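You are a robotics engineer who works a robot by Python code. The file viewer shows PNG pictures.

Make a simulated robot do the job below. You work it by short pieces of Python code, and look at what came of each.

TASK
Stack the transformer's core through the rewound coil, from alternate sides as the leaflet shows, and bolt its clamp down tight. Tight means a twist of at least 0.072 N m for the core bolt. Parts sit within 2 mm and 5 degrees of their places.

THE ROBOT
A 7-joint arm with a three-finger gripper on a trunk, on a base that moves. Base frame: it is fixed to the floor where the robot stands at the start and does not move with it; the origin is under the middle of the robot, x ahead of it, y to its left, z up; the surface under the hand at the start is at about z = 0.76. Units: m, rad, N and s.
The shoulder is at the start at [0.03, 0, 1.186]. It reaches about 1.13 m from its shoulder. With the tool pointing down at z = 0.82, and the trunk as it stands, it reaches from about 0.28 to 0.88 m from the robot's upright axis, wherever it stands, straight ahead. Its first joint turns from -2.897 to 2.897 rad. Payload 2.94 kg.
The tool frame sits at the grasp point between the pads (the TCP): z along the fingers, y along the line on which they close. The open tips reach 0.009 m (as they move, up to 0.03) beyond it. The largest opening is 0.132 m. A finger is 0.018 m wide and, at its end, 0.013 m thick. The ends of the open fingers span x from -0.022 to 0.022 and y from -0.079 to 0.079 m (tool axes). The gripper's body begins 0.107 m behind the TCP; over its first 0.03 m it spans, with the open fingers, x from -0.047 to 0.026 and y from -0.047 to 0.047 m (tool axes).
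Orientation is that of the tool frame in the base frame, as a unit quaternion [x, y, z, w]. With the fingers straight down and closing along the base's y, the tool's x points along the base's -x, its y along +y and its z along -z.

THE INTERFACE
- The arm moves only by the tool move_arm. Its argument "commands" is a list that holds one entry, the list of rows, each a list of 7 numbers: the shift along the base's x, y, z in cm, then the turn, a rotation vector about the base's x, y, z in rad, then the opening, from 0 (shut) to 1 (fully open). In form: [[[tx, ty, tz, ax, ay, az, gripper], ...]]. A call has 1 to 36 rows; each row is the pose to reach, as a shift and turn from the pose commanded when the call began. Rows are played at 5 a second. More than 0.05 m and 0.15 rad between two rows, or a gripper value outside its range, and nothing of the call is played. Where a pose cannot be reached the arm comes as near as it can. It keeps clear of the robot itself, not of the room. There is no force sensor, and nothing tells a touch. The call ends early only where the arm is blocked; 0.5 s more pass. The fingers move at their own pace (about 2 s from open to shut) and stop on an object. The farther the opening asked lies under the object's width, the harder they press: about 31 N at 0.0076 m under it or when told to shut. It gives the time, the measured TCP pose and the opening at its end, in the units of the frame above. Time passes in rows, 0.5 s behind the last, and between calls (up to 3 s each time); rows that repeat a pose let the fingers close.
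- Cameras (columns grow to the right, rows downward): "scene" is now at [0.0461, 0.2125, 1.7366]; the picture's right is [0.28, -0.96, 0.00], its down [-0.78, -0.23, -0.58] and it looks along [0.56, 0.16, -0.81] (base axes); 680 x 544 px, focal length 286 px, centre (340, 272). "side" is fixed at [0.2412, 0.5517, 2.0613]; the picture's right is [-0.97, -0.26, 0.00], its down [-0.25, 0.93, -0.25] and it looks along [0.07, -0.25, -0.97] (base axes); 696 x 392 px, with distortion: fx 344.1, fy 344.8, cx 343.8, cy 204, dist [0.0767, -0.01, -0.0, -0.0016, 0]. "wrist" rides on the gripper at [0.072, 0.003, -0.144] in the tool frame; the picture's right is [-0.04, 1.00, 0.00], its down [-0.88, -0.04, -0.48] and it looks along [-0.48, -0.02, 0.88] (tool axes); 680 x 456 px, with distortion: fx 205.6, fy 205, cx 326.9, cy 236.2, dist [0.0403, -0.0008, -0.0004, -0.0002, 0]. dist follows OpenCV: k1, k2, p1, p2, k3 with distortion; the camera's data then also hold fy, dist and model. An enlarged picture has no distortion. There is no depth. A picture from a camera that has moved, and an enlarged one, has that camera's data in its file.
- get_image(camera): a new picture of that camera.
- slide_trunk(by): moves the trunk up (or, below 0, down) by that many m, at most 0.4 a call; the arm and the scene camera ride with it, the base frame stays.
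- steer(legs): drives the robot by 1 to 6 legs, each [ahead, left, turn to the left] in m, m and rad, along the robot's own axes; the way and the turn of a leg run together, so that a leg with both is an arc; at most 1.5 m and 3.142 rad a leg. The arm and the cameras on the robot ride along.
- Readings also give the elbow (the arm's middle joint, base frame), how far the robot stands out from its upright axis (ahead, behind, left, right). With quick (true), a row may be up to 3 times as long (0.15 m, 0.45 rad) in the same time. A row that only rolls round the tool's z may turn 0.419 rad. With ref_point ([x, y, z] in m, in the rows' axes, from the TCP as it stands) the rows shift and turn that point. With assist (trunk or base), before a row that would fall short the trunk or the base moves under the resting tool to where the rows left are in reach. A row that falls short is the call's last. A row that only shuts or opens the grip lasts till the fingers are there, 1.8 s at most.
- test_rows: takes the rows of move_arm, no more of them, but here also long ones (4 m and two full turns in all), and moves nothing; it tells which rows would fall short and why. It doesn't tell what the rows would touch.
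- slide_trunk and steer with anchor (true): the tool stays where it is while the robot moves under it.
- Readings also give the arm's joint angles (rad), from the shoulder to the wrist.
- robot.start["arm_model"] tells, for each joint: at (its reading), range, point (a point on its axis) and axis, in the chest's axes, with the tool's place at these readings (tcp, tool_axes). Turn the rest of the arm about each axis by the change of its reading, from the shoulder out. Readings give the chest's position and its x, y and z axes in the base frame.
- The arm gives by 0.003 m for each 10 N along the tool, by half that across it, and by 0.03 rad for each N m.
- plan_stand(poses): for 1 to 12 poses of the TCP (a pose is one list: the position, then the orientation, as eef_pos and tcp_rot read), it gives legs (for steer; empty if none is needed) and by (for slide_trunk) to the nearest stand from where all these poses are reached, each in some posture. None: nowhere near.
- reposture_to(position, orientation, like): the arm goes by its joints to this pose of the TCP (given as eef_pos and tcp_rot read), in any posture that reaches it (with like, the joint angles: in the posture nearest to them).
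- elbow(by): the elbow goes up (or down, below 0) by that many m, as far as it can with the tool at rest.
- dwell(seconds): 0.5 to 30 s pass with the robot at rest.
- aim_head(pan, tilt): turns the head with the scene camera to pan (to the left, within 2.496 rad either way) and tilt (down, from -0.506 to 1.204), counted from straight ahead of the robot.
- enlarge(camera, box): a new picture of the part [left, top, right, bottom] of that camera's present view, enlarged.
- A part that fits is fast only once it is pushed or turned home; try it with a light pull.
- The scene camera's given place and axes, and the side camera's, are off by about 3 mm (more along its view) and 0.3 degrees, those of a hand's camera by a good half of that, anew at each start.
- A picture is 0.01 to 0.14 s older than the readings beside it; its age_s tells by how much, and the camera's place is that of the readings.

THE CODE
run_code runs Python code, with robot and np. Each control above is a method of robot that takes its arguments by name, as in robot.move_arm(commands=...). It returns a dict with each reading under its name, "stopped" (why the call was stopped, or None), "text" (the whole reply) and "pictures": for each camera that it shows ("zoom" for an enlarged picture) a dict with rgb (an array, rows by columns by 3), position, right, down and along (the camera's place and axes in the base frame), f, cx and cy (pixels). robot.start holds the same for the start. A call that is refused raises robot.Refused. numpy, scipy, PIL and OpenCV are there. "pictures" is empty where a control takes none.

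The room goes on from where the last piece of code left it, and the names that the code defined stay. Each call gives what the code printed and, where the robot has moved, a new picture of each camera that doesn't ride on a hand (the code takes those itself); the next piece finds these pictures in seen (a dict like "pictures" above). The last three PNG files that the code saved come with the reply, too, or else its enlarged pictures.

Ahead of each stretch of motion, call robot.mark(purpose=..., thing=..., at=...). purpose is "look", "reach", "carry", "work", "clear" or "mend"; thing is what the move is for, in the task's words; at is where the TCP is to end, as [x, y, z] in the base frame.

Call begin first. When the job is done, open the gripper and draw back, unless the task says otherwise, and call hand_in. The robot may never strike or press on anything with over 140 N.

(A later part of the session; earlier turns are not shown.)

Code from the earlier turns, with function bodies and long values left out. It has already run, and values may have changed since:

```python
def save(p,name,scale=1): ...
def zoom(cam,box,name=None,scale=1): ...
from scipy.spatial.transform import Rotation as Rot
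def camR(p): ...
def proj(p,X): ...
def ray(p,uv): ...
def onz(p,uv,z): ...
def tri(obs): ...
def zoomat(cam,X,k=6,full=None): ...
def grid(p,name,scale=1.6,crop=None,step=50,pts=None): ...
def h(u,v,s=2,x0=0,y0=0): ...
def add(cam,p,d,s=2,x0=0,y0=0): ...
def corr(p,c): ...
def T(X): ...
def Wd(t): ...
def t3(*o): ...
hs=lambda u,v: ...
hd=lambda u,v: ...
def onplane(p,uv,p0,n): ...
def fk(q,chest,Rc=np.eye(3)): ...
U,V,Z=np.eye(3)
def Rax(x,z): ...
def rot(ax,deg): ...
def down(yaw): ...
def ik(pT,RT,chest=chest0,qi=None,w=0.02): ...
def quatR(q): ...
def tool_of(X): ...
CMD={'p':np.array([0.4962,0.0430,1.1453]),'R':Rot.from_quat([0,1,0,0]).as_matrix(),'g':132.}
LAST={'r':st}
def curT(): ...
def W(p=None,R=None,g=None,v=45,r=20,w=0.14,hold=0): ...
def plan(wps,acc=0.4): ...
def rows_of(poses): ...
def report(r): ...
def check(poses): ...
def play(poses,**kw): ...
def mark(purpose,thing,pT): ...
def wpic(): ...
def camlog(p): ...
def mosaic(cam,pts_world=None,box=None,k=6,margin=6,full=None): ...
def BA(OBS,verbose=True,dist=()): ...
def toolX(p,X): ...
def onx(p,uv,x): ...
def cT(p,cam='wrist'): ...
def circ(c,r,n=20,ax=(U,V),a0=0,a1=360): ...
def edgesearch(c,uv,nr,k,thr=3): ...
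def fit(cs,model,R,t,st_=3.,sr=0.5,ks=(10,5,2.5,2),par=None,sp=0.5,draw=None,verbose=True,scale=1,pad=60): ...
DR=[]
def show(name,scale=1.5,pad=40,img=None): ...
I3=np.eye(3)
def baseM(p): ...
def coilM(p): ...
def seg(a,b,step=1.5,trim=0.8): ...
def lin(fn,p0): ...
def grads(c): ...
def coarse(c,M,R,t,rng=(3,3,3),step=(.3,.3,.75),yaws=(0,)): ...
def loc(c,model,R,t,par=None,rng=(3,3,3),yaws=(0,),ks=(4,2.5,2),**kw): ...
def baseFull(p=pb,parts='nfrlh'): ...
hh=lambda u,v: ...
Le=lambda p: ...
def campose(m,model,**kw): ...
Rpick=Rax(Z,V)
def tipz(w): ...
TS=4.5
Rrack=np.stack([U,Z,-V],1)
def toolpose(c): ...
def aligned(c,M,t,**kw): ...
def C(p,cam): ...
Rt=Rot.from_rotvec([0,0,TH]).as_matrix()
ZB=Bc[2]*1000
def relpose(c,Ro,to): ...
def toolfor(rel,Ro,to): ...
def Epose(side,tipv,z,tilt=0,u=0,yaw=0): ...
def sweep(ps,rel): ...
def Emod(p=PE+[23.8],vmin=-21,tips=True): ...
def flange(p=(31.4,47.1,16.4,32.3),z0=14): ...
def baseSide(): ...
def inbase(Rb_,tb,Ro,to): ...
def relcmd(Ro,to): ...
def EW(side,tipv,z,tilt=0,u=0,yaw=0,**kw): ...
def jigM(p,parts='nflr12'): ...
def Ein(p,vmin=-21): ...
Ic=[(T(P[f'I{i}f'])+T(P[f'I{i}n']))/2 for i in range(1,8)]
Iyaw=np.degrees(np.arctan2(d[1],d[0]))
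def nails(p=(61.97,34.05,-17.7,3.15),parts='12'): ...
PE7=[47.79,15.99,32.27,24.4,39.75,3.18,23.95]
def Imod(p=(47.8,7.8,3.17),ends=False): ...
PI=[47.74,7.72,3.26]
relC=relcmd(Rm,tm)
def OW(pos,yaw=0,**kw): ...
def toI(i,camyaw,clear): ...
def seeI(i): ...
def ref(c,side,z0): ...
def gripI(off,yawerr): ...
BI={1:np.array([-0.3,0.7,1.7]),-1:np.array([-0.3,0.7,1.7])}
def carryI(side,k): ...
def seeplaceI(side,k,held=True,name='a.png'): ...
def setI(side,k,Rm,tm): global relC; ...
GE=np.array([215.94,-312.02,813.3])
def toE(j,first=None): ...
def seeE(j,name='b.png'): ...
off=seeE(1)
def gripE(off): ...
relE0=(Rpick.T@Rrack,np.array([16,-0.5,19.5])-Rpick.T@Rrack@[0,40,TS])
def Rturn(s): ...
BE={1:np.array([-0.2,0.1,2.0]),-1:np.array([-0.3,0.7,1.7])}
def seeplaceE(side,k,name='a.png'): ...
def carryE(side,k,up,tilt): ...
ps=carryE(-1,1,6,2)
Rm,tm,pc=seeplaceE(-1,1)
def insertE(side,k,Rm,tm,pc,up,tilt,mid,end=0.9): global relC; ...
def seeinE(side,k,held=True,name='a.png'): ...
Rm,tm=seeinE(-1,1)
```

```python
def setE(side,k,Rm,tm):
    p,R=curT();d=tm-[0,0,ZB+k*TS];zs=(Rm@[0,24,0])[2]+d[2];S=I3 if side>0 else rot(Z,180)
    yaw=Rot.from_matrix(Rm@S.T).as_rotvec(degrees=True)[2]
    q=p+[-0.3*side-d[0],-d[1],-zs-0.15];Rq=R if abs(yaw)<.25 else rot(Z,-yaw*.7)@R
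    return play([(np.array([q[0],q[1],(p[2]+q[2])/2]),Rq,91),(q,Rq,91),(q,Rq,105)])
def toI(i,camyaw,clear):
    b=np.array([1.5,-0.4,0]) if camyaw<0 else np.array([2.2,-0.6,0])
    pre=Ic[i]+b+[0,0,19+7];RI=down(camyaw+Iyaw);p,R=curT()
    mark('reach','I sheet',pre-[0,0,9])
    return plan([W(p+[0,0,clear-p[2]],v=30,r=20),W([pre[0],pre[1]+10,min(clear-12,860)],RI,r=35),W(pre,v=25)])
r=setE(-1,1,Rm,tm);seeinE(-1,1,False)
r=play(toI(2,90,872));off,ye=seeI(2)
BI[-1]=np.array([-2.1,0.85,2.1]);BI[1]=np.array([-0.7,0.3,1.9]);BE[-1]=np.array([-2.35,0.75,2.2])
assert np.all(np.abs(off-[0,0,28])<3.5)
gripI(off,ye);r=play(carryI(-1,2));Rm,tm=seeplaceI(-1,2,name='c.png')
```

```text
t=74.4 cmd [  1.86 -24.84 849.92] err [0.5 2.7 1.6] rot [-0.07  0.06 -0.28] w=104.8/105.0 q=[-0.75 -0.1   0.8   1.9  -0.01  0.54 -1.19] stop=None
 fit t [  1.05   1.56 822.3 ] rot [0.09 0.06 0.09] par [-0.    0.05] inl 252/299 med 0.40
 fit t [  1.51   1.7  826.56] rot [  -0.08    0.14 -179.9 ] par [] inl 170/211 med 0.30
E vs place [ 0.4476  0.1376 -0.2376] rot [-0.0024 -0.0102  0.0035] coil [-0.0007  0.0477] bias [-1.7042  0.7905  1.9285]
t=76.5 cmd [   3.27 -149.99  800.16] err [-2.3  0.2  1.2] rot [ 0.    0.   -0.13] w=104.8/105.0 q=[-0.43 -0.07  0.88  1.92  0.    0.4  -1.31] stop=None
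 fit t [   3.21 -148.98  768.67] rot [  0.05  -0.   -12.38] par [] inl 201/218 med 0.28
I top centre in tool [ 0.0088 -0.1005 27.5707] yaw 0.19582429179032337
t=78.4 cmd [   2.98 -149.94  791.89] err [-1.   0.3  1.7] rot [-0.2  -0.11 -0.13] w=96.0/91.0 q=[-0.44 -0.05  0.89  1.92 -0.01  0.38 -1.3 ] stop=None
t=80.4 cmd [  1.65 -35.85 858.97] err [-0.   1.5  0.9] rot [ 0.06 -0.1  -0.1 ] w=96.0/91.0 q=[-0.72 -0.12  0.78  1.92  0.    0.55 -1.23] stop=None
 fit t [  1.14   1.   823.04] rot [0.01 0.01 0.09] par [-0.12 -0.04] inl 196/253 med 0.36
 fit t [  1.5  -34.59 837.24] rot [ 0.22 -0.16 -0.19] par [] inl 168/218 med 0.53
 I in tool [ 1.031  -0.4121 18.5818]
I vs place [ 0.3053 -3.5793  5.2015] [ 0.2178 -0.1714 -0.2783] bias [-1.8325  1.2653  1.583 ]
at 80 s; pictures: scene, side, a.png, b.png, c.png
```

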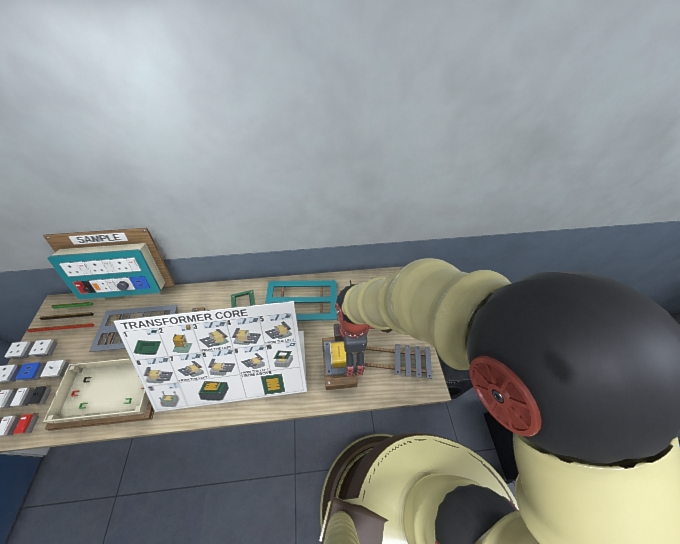

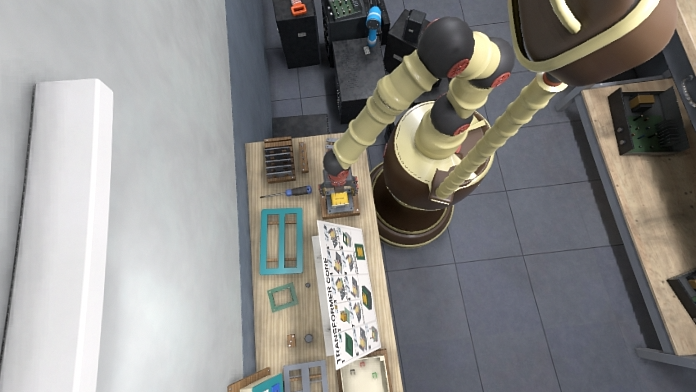

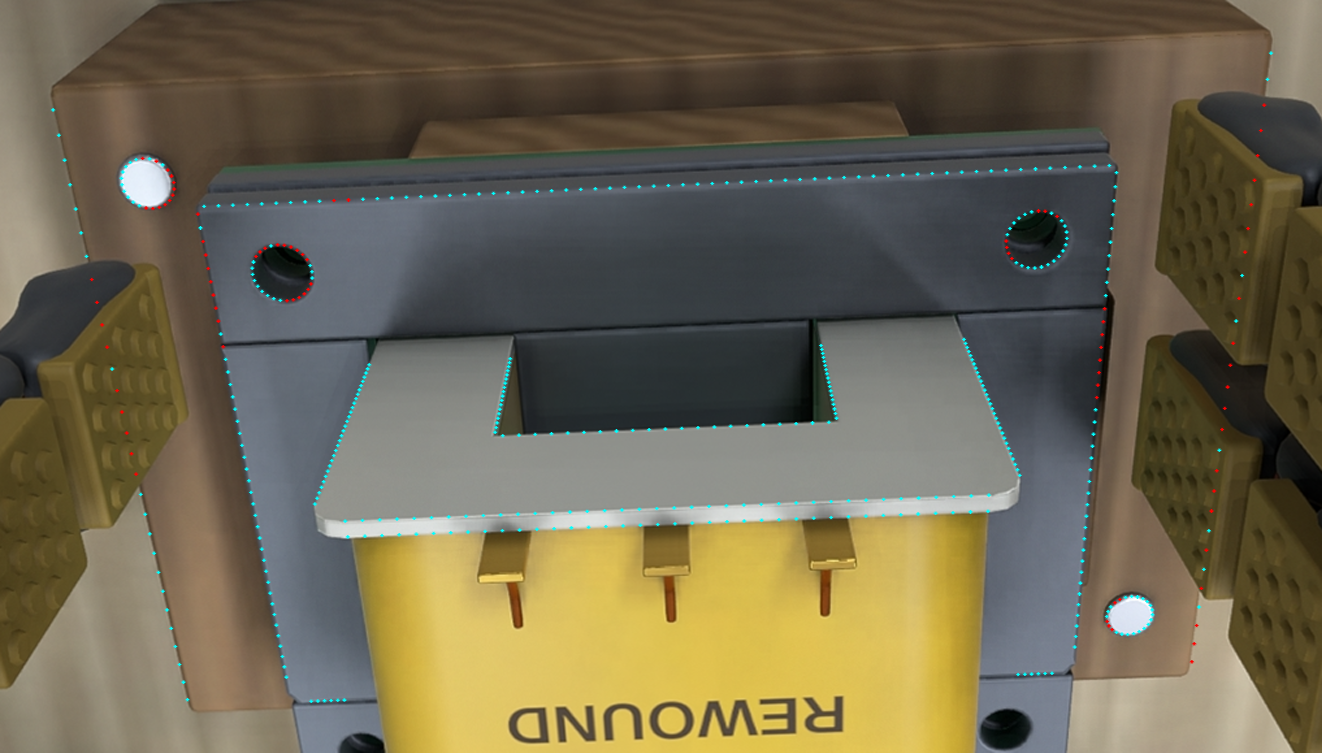

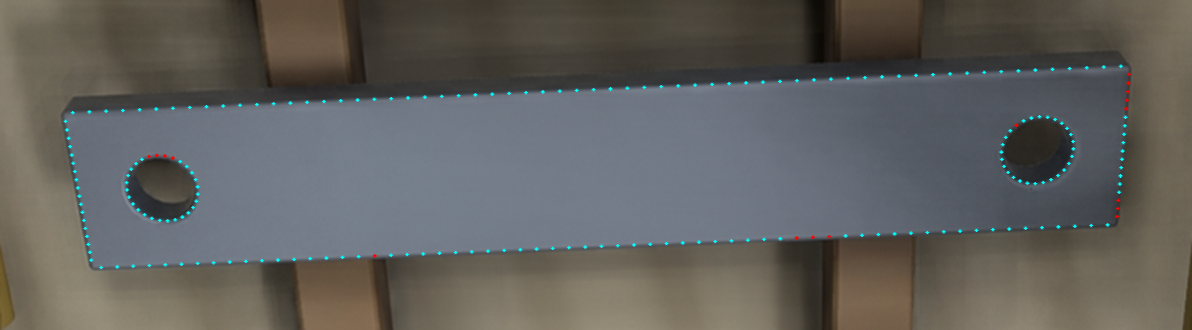

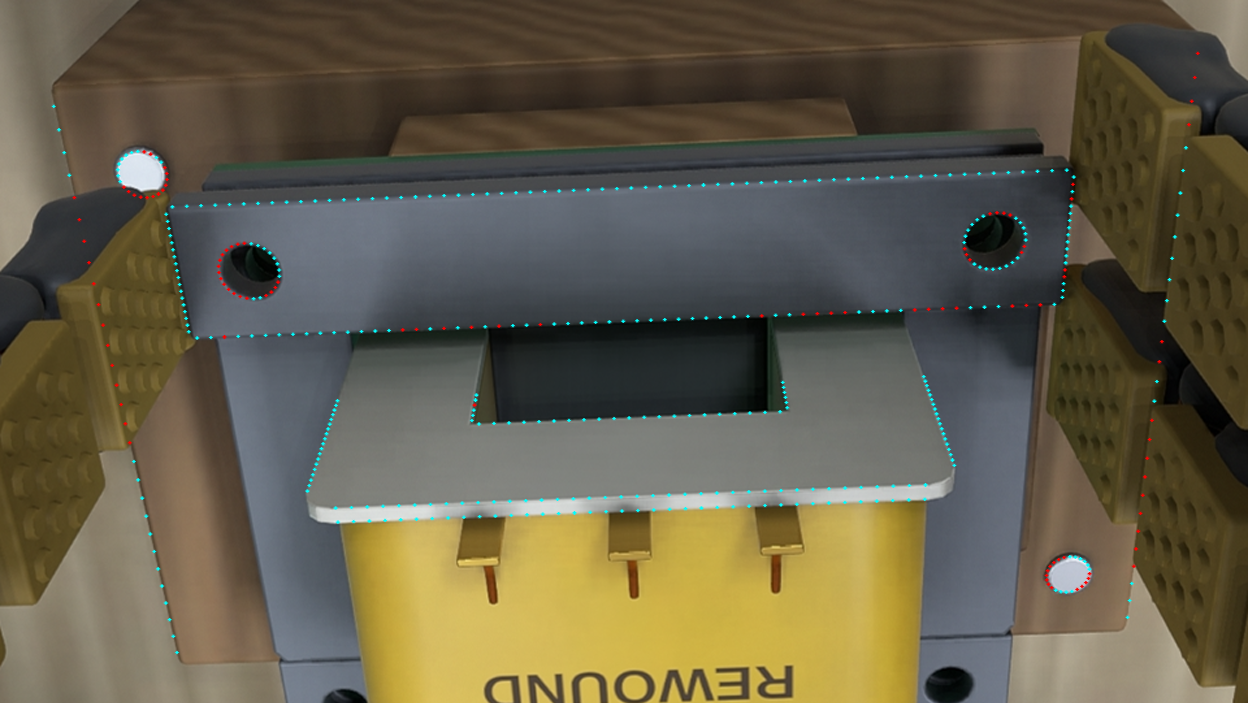

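```python
def seeplaceI(side,k,held=True,name='a.png'):
    m=mosaic('wrist',box=[235,165,415,300]);c=cT(m);DR.clear()
    Rb_,tb,pc=ref(c,side,min(40,(k+1)*TS+(12 if held else 4)));tp,tR=toolpose(c)
    if held: Ri,ti,_=loc(c,Imod(PI),tR@down(-90*side).T,tp+tR@[0,-.45,19.4+TS],sr=np.array([.05,.05,.5]),st_=np.array([2,2,.04]),rng=(1.5,1.5,0));print(' I in tool',(ti+Ri@[0,0,TS]-tp)@tR)
    else: Ri,ti,_=loc(c,Imod(PI),Rb_,tb+[0,32*side,k*TS],sr=np.array([.02,.02,.5]),rng=(1.5,1.5,1))
    Rm,tm=inbase(Rb_,tb,Ri,ti);print('I vs place',tm-[0,32*side,ZB+k*TS],Rot.from_matrix(Rm).as_rotvec(degrees=True),'bias',Rb_.T@(tp-tb)+[0,0,ZB]-curT()[0]);show(name,1.3)
    return Rm,tm
def setI(side,k,Rm,tm):
    global relC
    relC=relcmd(Rm,tm);u=-0.15*side;z=ZB+k*TS;v=31.95*side+0.05
    ps=plan([OW([u,v+0.4*side,z+2],v=4,r=1),OW([u,v,z-0.3],v=3)]);ps+=[(ps[-1][0],ps[-1][1],105)]
    return play(ps)
def toEfromRight(j):
    g=GE+[0,25*j,0];pre=g+[0,-1,9];p,R=curT();mark('reach','E sheet',g)
    a=g+[0,-4,92];b=np.array([p[0]+3,p[1]-40,max(p[2]+35,895)]);wp=[W(p+[0,-3,22],v=30,r=14),W(b,Rturn(0.93),r=25)]
    for s in np.arange(5,-1,-1)/6.5: wp.append(W(a+(b-a)*s/0.93+[0,0,15*np.sin(np.pi*s)],Rturn(s),106,r=40))
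    wp.append(W(pre,v=30));return plan(wp)
Rm,tm=seeplaceI(-1,2)
r=setI(-1,2,Rm,tm);seeplaceI(-1,2,False)
ps=toEfromRight(2);print(len(ps),check(ps)['text'])
HAND=np.array([[x,y,z] for x in(-24,24) for y in(52,75) for z in(-60,20)]+[[x,y,z] for x in(-11,11) for y in(-52,-75) for z in(-60,20)]+[[x,y,-120] for x in(-47,26) for y in(-47,47)]+[[90,y,z] for y in(-15,20) for z in(-125,-160)])
for p_,R_,g_ in ps[::2]:
    X=HAND@R_.T+p_;i=X[:,2].argmin();print(np.round(p_),np.round(X[i]))
```

```text
fit t [  1.14   0.99 823.04] rot [0.01 0.01 0.1 ] par [-0.12 -0.04] inl 196/253 med 0.36
 fit t [  1.38 -34.29 836.45] rot [ 0.11 -0.19 -0.18] par [] inl 150/218 med 0.53
 I in tool [ 0.7283 -0.2854 19.3765]
I vs place [ 0.1794 -3.2828  4.4071] [ 0.1054 -0.2034 -0.2751] bias [-1.8392  1.2658  1.5834]
t=81.5 cmd [  1.7  -32.42 854.26] err [-1.1  1.5  0.9] rot [ 0.11 -0.2   0.03] w=104.3/105.0 q=[-0.73 -0.11  0.79  1.92  0.    0.54 -1.23] stop=None
 fit t [  0.67   1.69 823.53] rot [-0.03  0.04  0.08] par [-0.01 -0.01] inl 239/285 med 0.35
 fit t [  1.6  -30.32 832.45] rot [-0.02  0.04  0.32] par [] inl 167/218 med 0.40
I vs place [ 0.8703 -0.0183 -0.0954] [0.005  0.002  0.2318] bias [-2.1683  0.7189  1.3991]
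30 would fall short: row 28 (row 28: joint 6 at its end (1 is at the shoulder); short by 0.028 m and 5.882 rad; another posture of the arm reaches the last pose; with assist the robot looks for a place from which the rows are in reach)
[  2. -34. 863.] [ 77. -22. 843.]
[  5. -66. 892.] [ 77. -91. 871.]
[ 21. -87. 900.] [  84. -127.  874.]
[  39. -104.  906.] [  89. -153.  872.]
[  57. -120.  909.] [  92. -175.  865.]
[  74. -136.  912.] [  92. -190.  858.]
[  92. -153.  914.] [  92. -201.  852.]
[ 110. -169.  915.] [ 113. -209.  847.]
[ 128. -185.  915.] [ 112. -215.  844.]
[ 145. -201.  914.] [ 112. -219.  845.]
[ 163. -218.  912.] [ 114. -222.  851.]
[ 181. -234.  910.] [ 119. -227.  862.]
[ 199. -250.  908.] [ 166. -377.  867.]
[ 215. -264.  887.] [ 169. -385.  841.]
[ 216. -263.  832.] [ 169. -383.  785.]
at 82 s; pictures: scene, side, a.png
```

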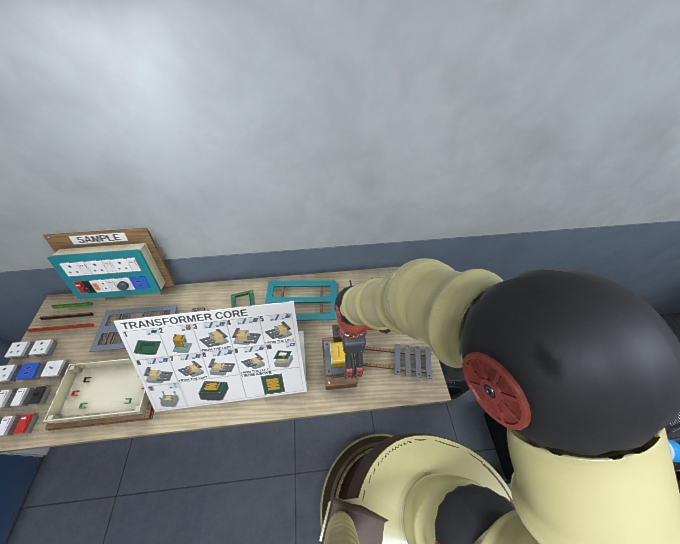

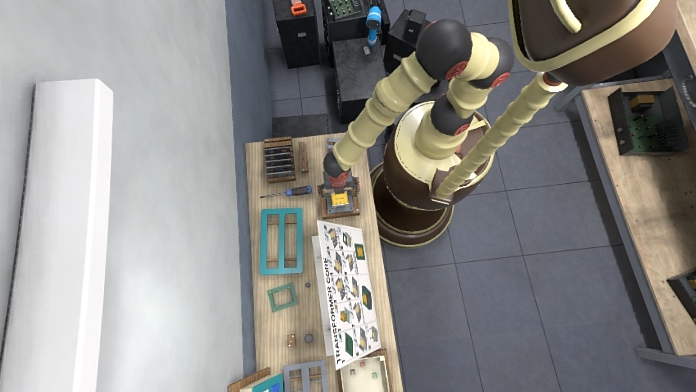

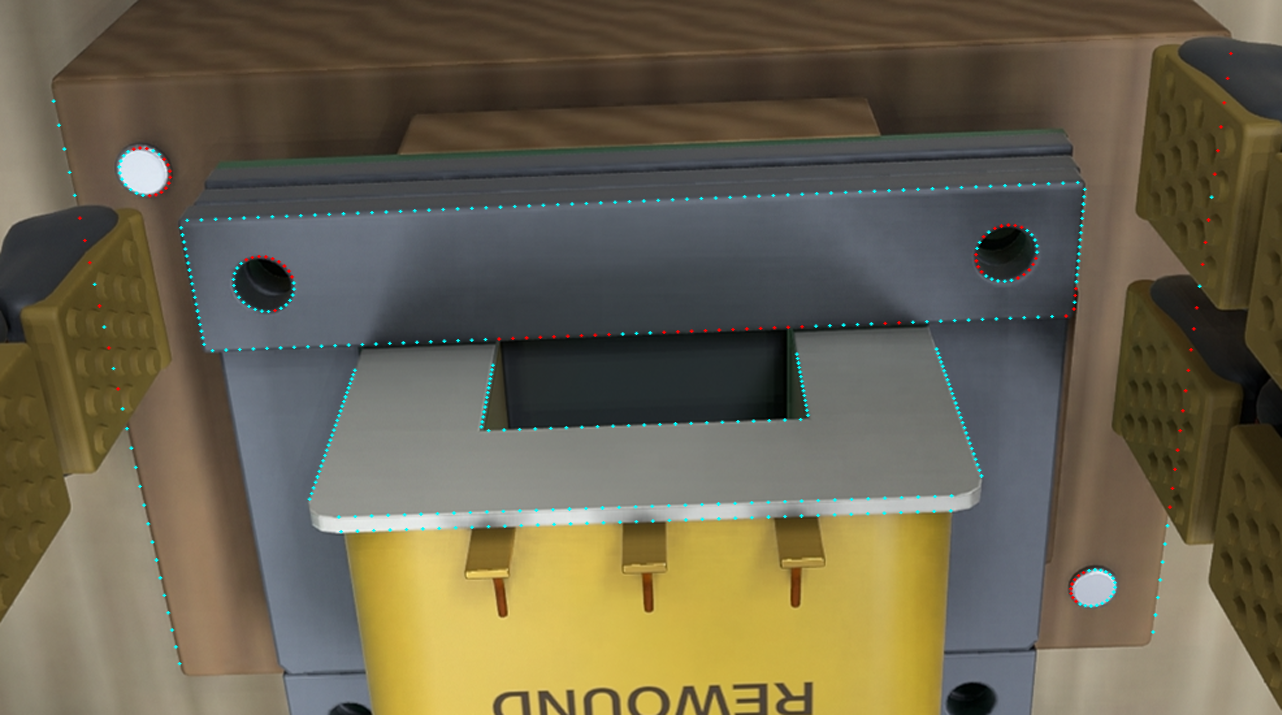

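```python
def rows_of(poses):
    out=[];prev=np.zeros(3)
    for p,R,g in poses:
        rv=Rot.from_matrix(Rt@R@CMD['R'].T).as_rotvec();a=np.linalg.norm(rv)
        if a>1:
            alt=rv*(1-2*np.pi/a)
            if np.linalg.norm(alt-prev)<np.linalg.norm(rv-prev): rv=alt
        prev=rv;out.append([*((Wd(p)-CMD['p'])*100),*rv,float(np.clip(g/132,0,1))])
    return out
rr=np.array(rows_of(ps));print(np.round(np.linalg.norm(np.diff(rr[:,3:6],axis=0),axis=1),3),np.round(np.linalg.norm(rr[:,3:6],axis=1)[-8:],3))
tx=check(ps)['text'];print(tx)
assert tx.startswith('every')
r=play(ps);off=seeE(2)
```

```text
[0.064 0.132 0.138 0.139 0.139 0.139 0.139 0.139 0.139 0.139 0.14  0.14  0.141 0.141 0.143 0.144 0.145 0.147 0.151 0.155 0.157 0.161 0.168 0.175 0.178 0.145
 0.029 0.    0.   ] [2.754 2.856 2.953 3.05  3.127 3.142 3.142 3.142]
every row is in reach
t=87.9 cmd [ 215.94 -263.02  822.3 ] err [-2.3  1.   0.3] rot [-0.02  0.18 -0.04] w=105.4/106.0 q=[0.17 1.14 0.39 1.04 1.09 1.86 0.5 ] stop=None
 fit t [ 214.84 -238.47  789.68] rot [89.86 -0.06 -0.01] par [] inl 193/227 med 0.26
E top edge, near face, in tool [ 7.5971  1.3022 20.1571] [-0.0008 -0.286   0.0413]
at 88 s; pictures: scene, side, b.png
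```

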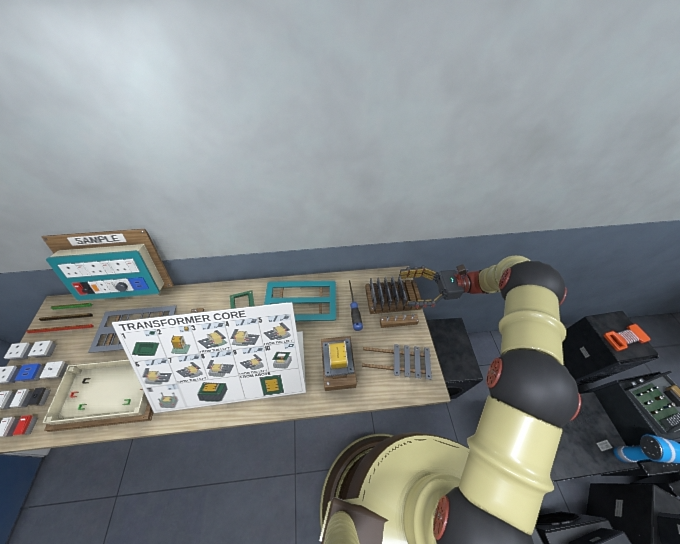

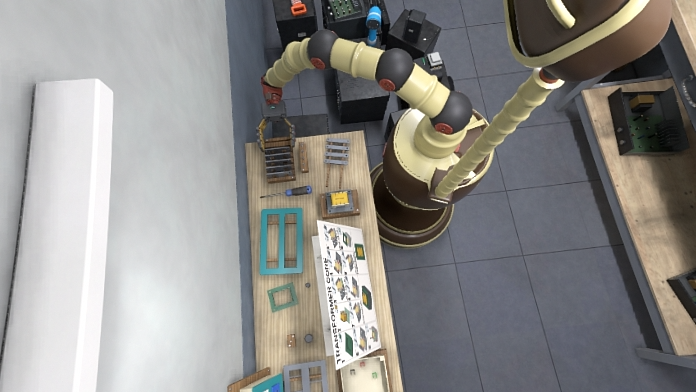

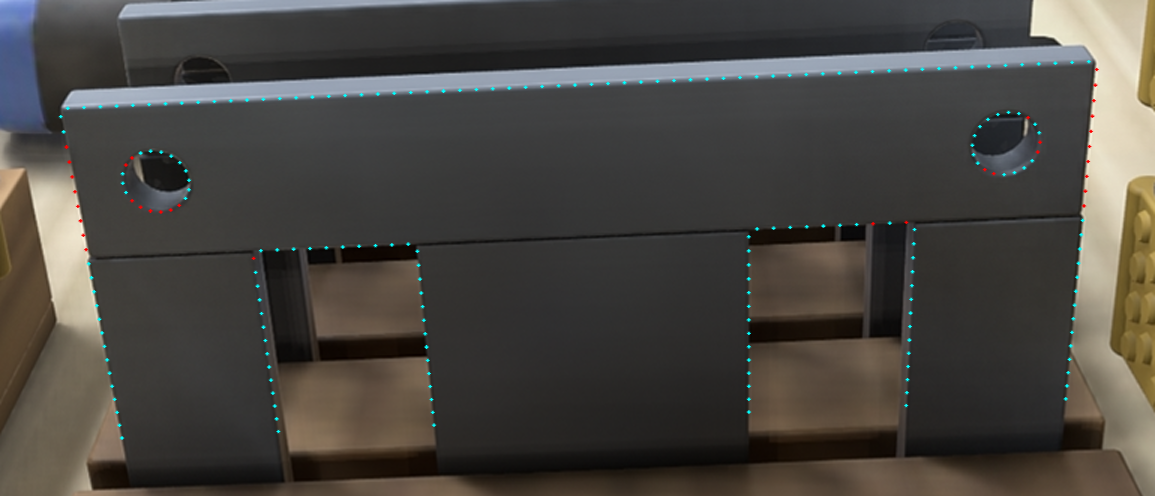

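```python
gripE(off)
ps=carryE(1,2,5,3.5);tx=check(ps)['text'];assert tx.startswith('every'),tx
r=play(ps);Rm,tm,pc=seeplaceE(1,2)
```

```text
t=89.9 cmd [ 217.64 -262.06  813.9 ] err [-0.8  0.6  0.2] rot [-0.07 -0.05 -0.04] w=96.1/91.0 q=[0.16 1.16 0.38 1.02 1.1  1.86 0.5 ] stop=None
t=94.6 cmd [  0.7   74.15 862.15] err [-1.   0.5  2.5] rot [-0.16 -0.24 -0.11] w=96.1/91.0 q=[-0.93  0.13  0.48  2.01  0.11  0.49  2.02] stop=None
 fit t [ -0.57  -0.44 824.  ] rot [-0.01 -0.03  0.1 ] par [0.13 0.66] inl 222/253 med 0.24
 fit t [ -1.04  51.05 838.67] rot [ 2.91 -0.14 -0.14] par [] inl 267/352 med 0.37
 E in tool [15.1741 -0.5363 21.1104] [-0.2042 -0.4855  0.0504]
tips [-0.4705 27.5196  4.4518] rot [ 2.9171 -0.1082 -0.2402] coil [0.1334 0.6557] bias [-0.3983  0.6591  2.4918]
at 95 s; pictures: scene, side, a.png
```

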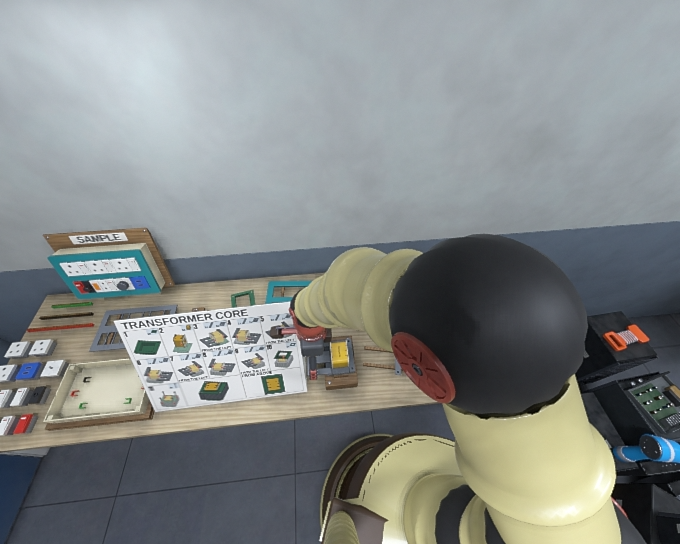

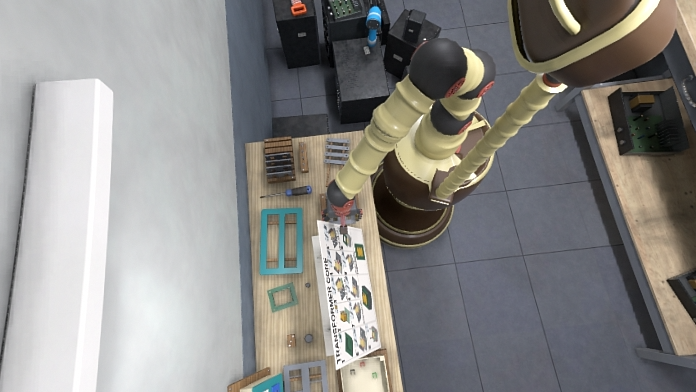

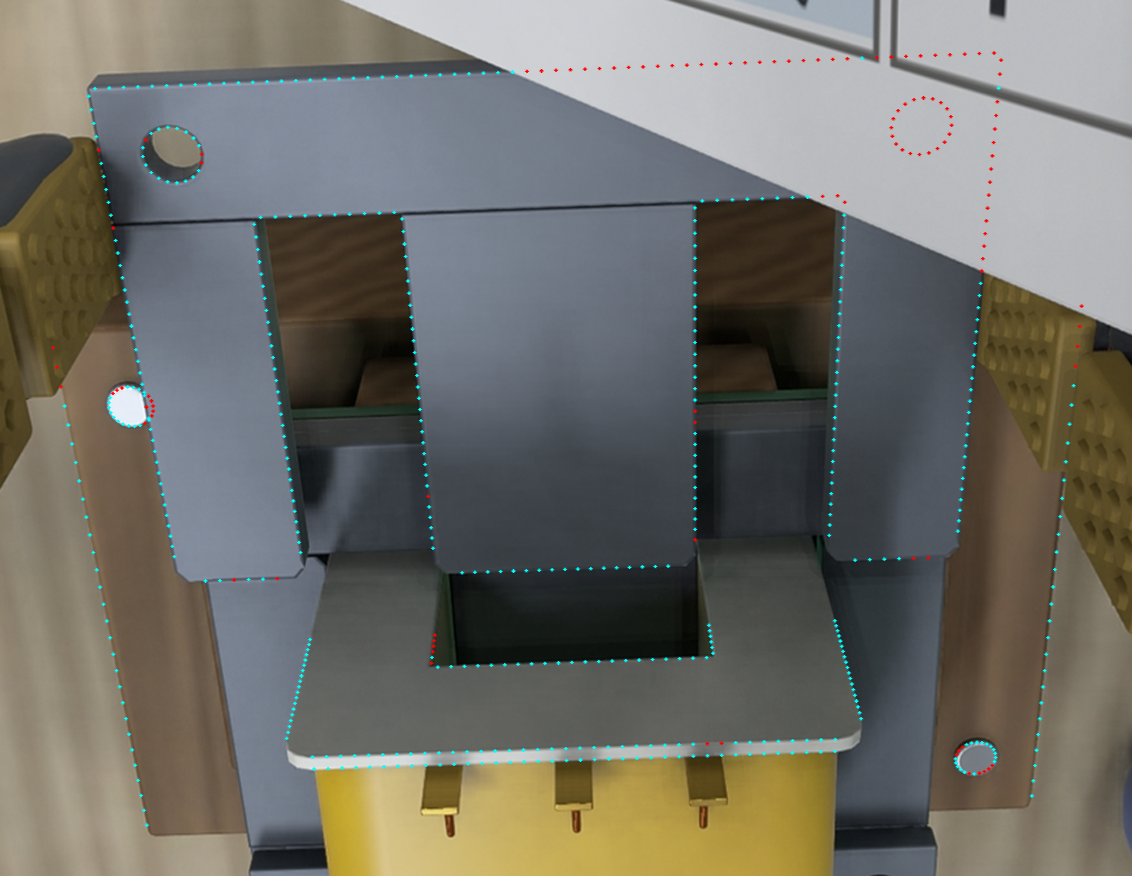

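```python
r=insertE(1,2,Rm,tm,pc,4.5,3,3);Rm,tm=seeinE(1,2)
assert np.all(np.abs(tm-[0,0,ZB+2*TS+.9])<1.6)
def setE(side,k,Rm,tm):
    p,R=curT();d=tm-[0,0,ZB+k*TS];zs=(Rm@[0,24,0])[2]+d[2];S=I3 if side>0 else rot(Z,180)
    yaw=Rot.from_matrix(Rm@S.T).as_rotvec(degrees=True)[2]
    q=p+[-0.25-d[0],-d[1]+0.1*side,-zs-0.1];Rq=R if abs(yaw)<.25 else rot(Z,-yaw*.7)@R;g=CMD['g']
    return play([(np.array([q[0],q[1],(p[2]+q[2])/2]),Rq,g),(q,Rq,g),(q,Rq,105)])
r=setE(1,2,Rm,tm);seeinE(1,2,False,'b.png')
```

```text
t=96.5 cmd [  1.02  24.16 856.19] err [-0.5  1.5  1.9] rot [ 0.08 -0.08 -0.18] w=96.1/91.0 q=[-0.85  0.11  0.49  2.05  0.02  0.49  2.02] stop=None
 fit t [ -1.1   -0.57 823.12] rot [-0.05 -0.04  0.02] par [-0.11  0.71] inl 232/281 med 0.30
 fit t [ -1.68   0.2  832.23] rot [ 0.45  0.07 -0.06] par [] inl 201/211 med 0.19
 E in tool [15.3486 -0.508  20.8861]
E vs place [-0.5749  0.7566  0.1116] rot [ 0.5011  0.1152 -0.0868] coil [-0.1065  0.7131] bias [-0.9436  1.0011  1.7709]
t=97.6 cmd [  1.34  23.51 855.77] err [-1.2  1.1  2. ] rot [-0.14  0.05 -0.18] w=104.6/105.0 q=[-0.85  0.11  0.49  2.05  0.02  0.49  2.01] stop=None
 fit t [ -1.05  -0.47 822.04] rot [ 0.06 -0.15  0.06] par [-0.01  0.59] inl 238/281 med 0.33
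 fit t [ -1.44  -0.66 830.53] rot [ 0.07 -0.15 -0.07] par [] inl 195/211 med 0.18
E vs place [-0.3671 -0.1785 -0.5142] rot [ 0.0075  0.0033 -0.1286] coil [-0.0094  0.5851] bias [-0.997   0.5152  1.8283]
at 98 s; pictures: scene, side, a.png, b.png
```

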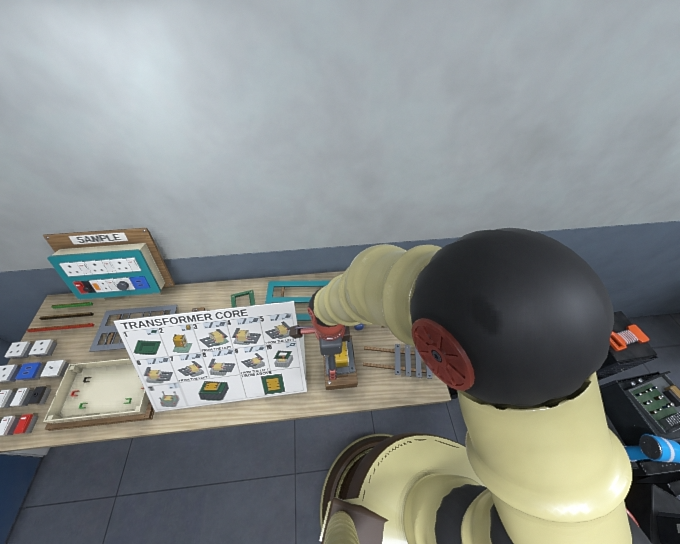

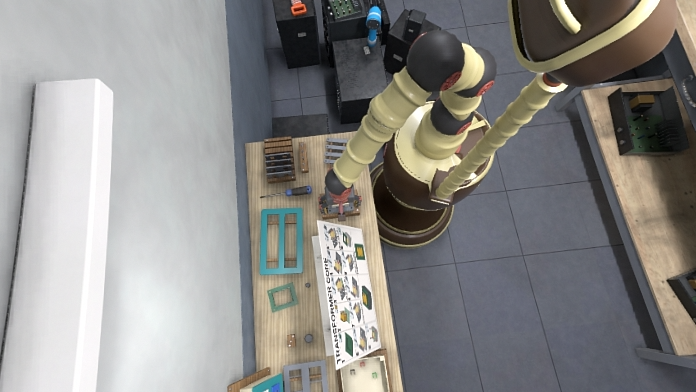

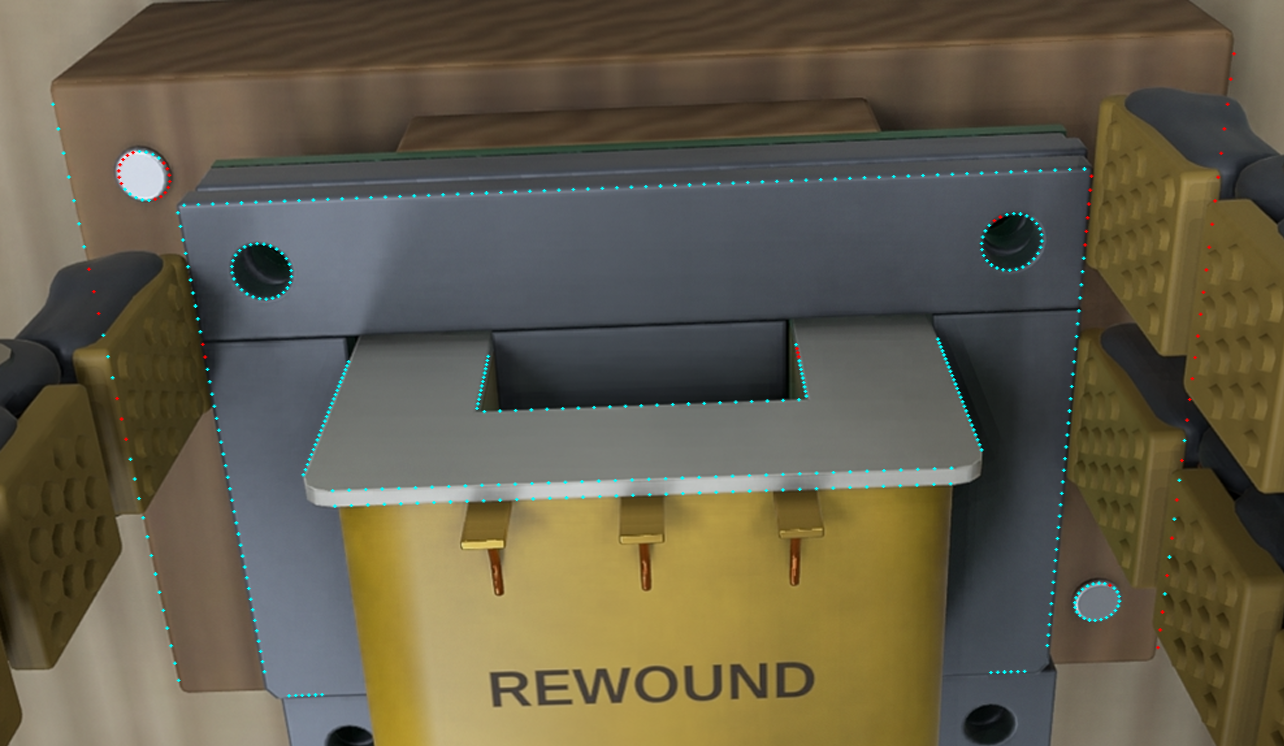

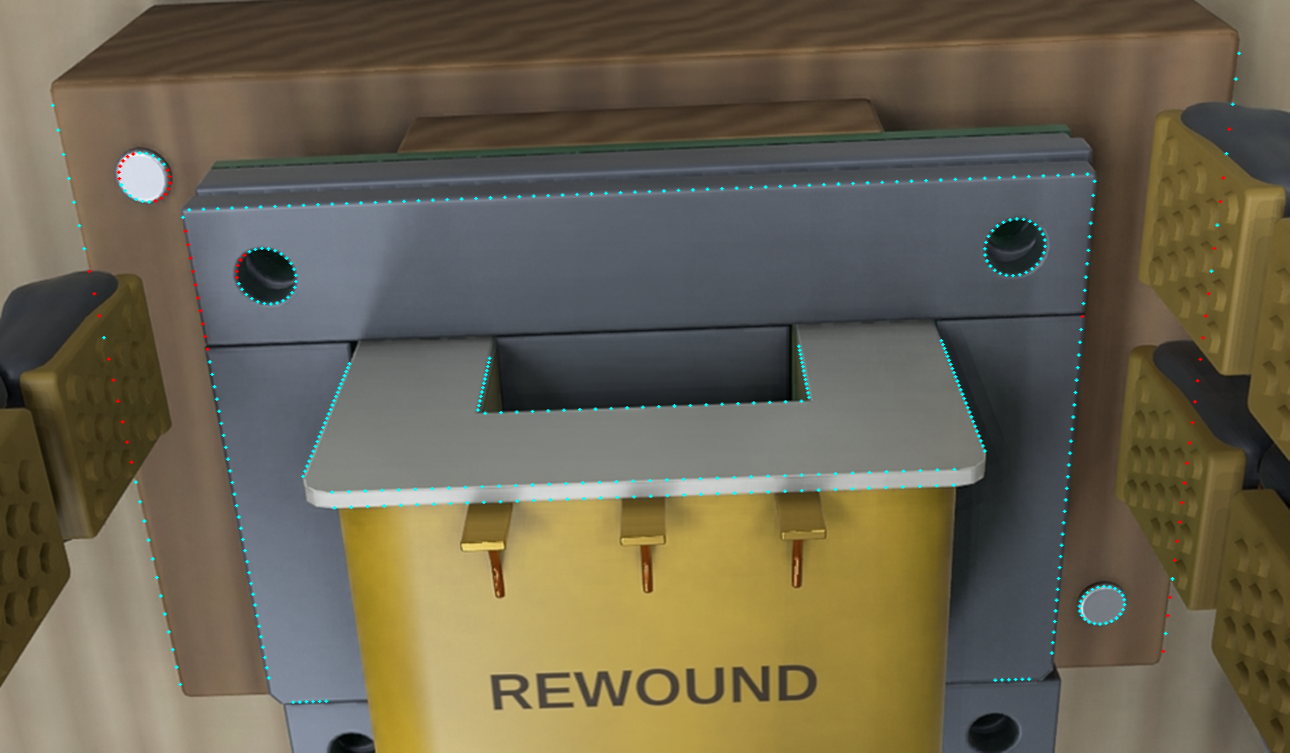

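```python
def toI(i,camyaw,clear,z2):
    b=np.array([1.5,-0.4,0]) if camyaw<0 else np.array([2.2,-0.6,0])
    pre=Ic[i]+b+[0,0,19+7];RI=down(camyaw+Iyaw);p,R=curT()
    mark('reach','I sheet',pre-[0,0,9])
    return plan([W(p+[0,0,clear-p[2]],v=30,r=24),W([pre[0],pre[1]+10,z2],RI,r=40),W(pre,v=25)])
r=play(toI(3,-90,908,875));off,ye=seeI(3)
assert np.all(np.abs(off-[0,0,28])<3.5)
gripI(off-[0,0,-0.2],ye);r=play(carryI(1,3));Rm,tm=seeplaceI(1,3,name='c.png')
```

```text
t=100.3 cmd [  -3.91 -180.02  800.23] err [0.7 0.1 1.3] rot [ 0.14  0.46 -0.13] w=104.6/105.0 q=[-0.35  0.11  0.6   2.11  0.01  0.32  1.74] stop=None
 fit t [  -7.44 -179.81  769.62] rot [  0.01   0.05 -12.28] par [] inl 210/218 med 0.16
I top centre in tool [-0.0441 -0.8188 27.9842] yaw 0.1842949074100021
t=102.2 cmd [  -4.32 -179.97  791.35] err [-0.1  1.3  1.4] rot [-0.11  0.2   0.04] w=95.8/91.0 q=[-0.35  0.13  0.62  2.1   0.    0.29  1.75] stop=None
t=105.1 cmd [  1.15  34.7  863.67] err [-1.7  0.5  1.1] rot [-0.16  0.03 -0.26] w=95.8/91.0 q=[-0.88  0.09  0.5   2.02 -0.    0.52  2.07] stop=None
 fit t [ -0.92  -1.15 822.69] rot [ 0.08 -0.09  0.06] par [0.01 0.71] inl 190/231 med 0.33
 fit t [ -2.05  33.48 840.91] rot [-0.17  0.2  -0.32] par [] inl 191/218 med 0.24
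 I in tool [-0.5803 -0.3833 19.3538]
I vs place [-1.057   2.6543  4.6765] [-0.2499  0.291  -0.381 ] bias [-1.6975  0.6377  1.6257]
at 105 s; pictures: scene, side, b.png, c.png
```

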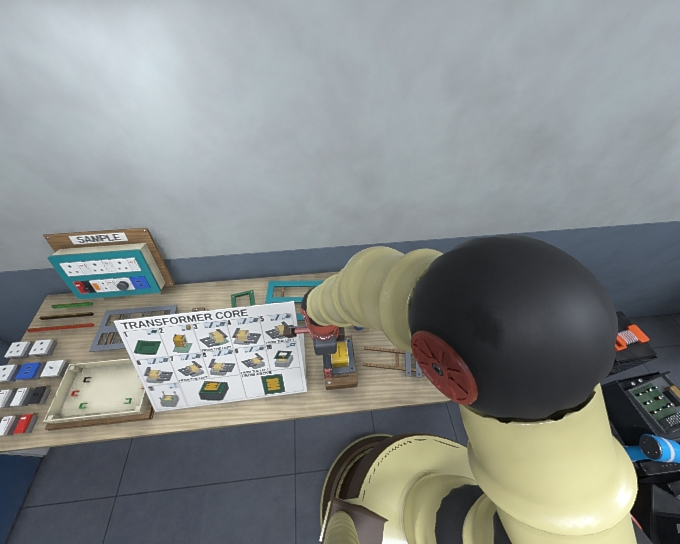

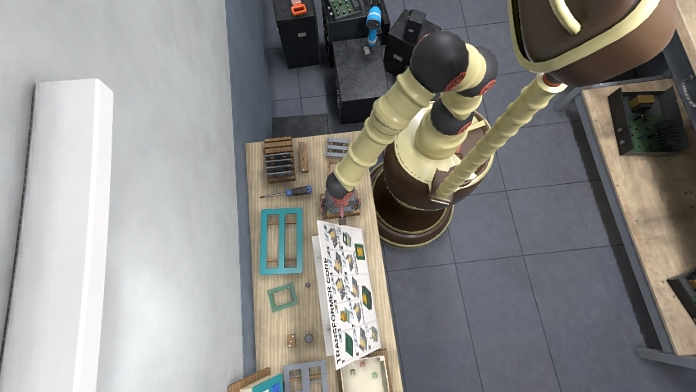

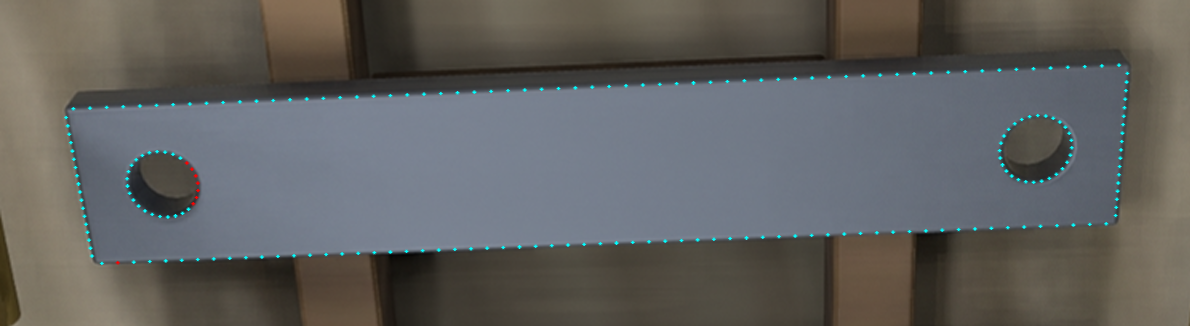

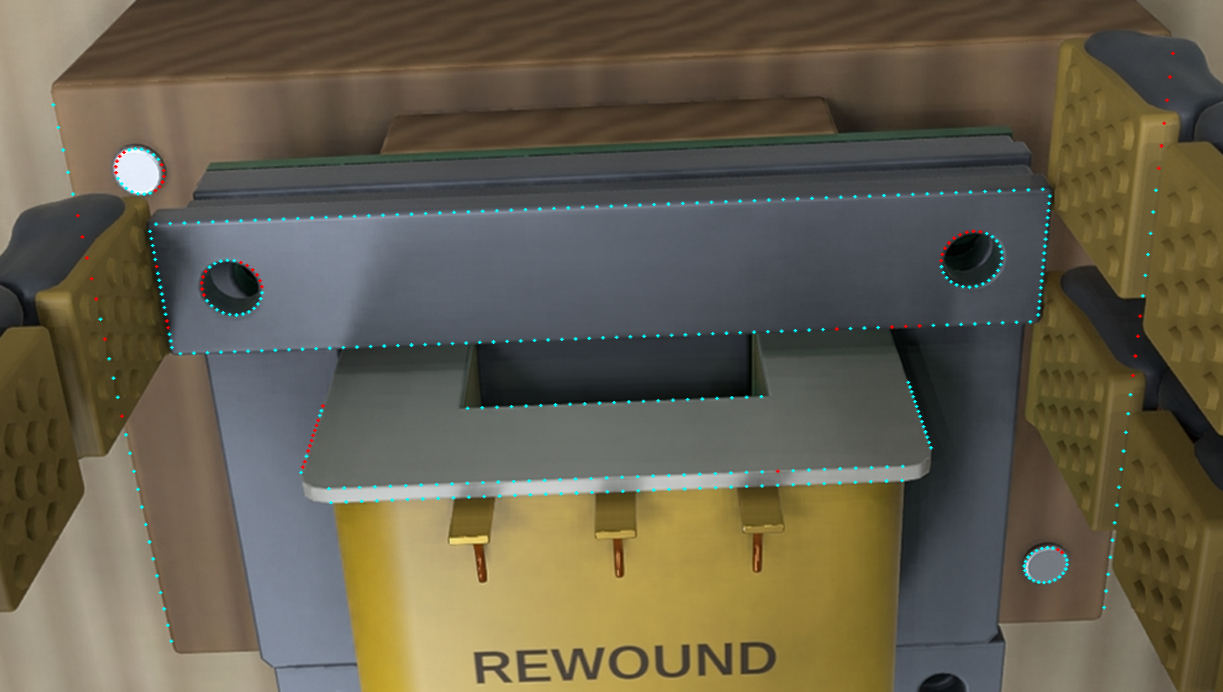

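```python
def setI(side,k,Rm,tm):
    global relC
    relC=relcmd(Rm,tm);u=-0.35;z=ZB+k*TS-0.1*k;v=32.0*side+0.1;g=CMD['g']
    ps=plan([OW([u,v+0.4*side,z+2],v=4,r=1),OW([u,v,z-0.1],v=3)]);ps+=[(ps[-1][0],ps[-1][1],105)]
    return play(ps)
def gripE(off):
    p,R=curT();g=p+R@np.array([off[0]-16,off[1]+0.4,off[2]-18.5])
    play(plan([W(g,Rpick,103,v=10)])+[(g,Rpick,90)]);assert 0.094<LAST['r']['width']<0.0975
r=setI(1,3,Rm,tm);seeplaceI(1,3,False)
ps=toE(3);tx=check(ps)['text'];assert tx.startswith('every'),tx
r=play(ps);off=seeE(3)
assert np.all(np.abs(off-[7,0,20])<3)
gripE(off)
s12=zoomat('scene',Wd([214,-230,820]));grid(s12,'c.png',4,crop=[270,140,470,400],step=20)
```

```text
t=106.4 cmd [  1.74  32.06 858.6 ] err [-0.8  1.4  1.6] rot [ 0.04  0.07 -0.23] w=104.5/105.0 q=[-0.87  0.1   0.51  2.02  0.    0.5   2.05] stop=None
 fit t [  0.14  -1.3  822.48] rot [ 0.06 -0.16  0.06] par [-0.05  0.69] inl 229/267 med 0.29
 fit t [  0.81  31.53 835.67] rot [ 0.07 -0.15  0.23] par [] inl 203/218 med 0.29
I vs place [ 0.7378  0.846  -0.3517] [0.0059 0.0018 0.172 ] bias [-0.5143  0.9362  1.8259]
t=110.8 cmd [ 215.94 -238.02  822.3 ] err [-0.5  0.9 -0.3] rot [-0.16  0.09  0.09] w=105.6/106.0 q=[0.13 1.08 0.47 1.02 1.12 1.84 0.5 ] stop=None
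 fit t [ 215.05 -212.44  790.41] rot [89.87  0.04  0.1 ] par [] inl 203/227 med 0.23
E top edge, near face, in tool [ 8.1069  0.0879 19.4815] [ 0.0399 -0.14   -0.0611]
t=112.8 cmd [ 216.43 -237.04  814.41] err [0.4 1.6 0.7] rot [-0.23  0.34  0.07] w=95.9/90.0 q=[0.13 1.1  0.47 1.01 1.12 1.83 0.5 ] stop=None
at 113 s; pictures: scene, side, a.png, b.png, c.png
```

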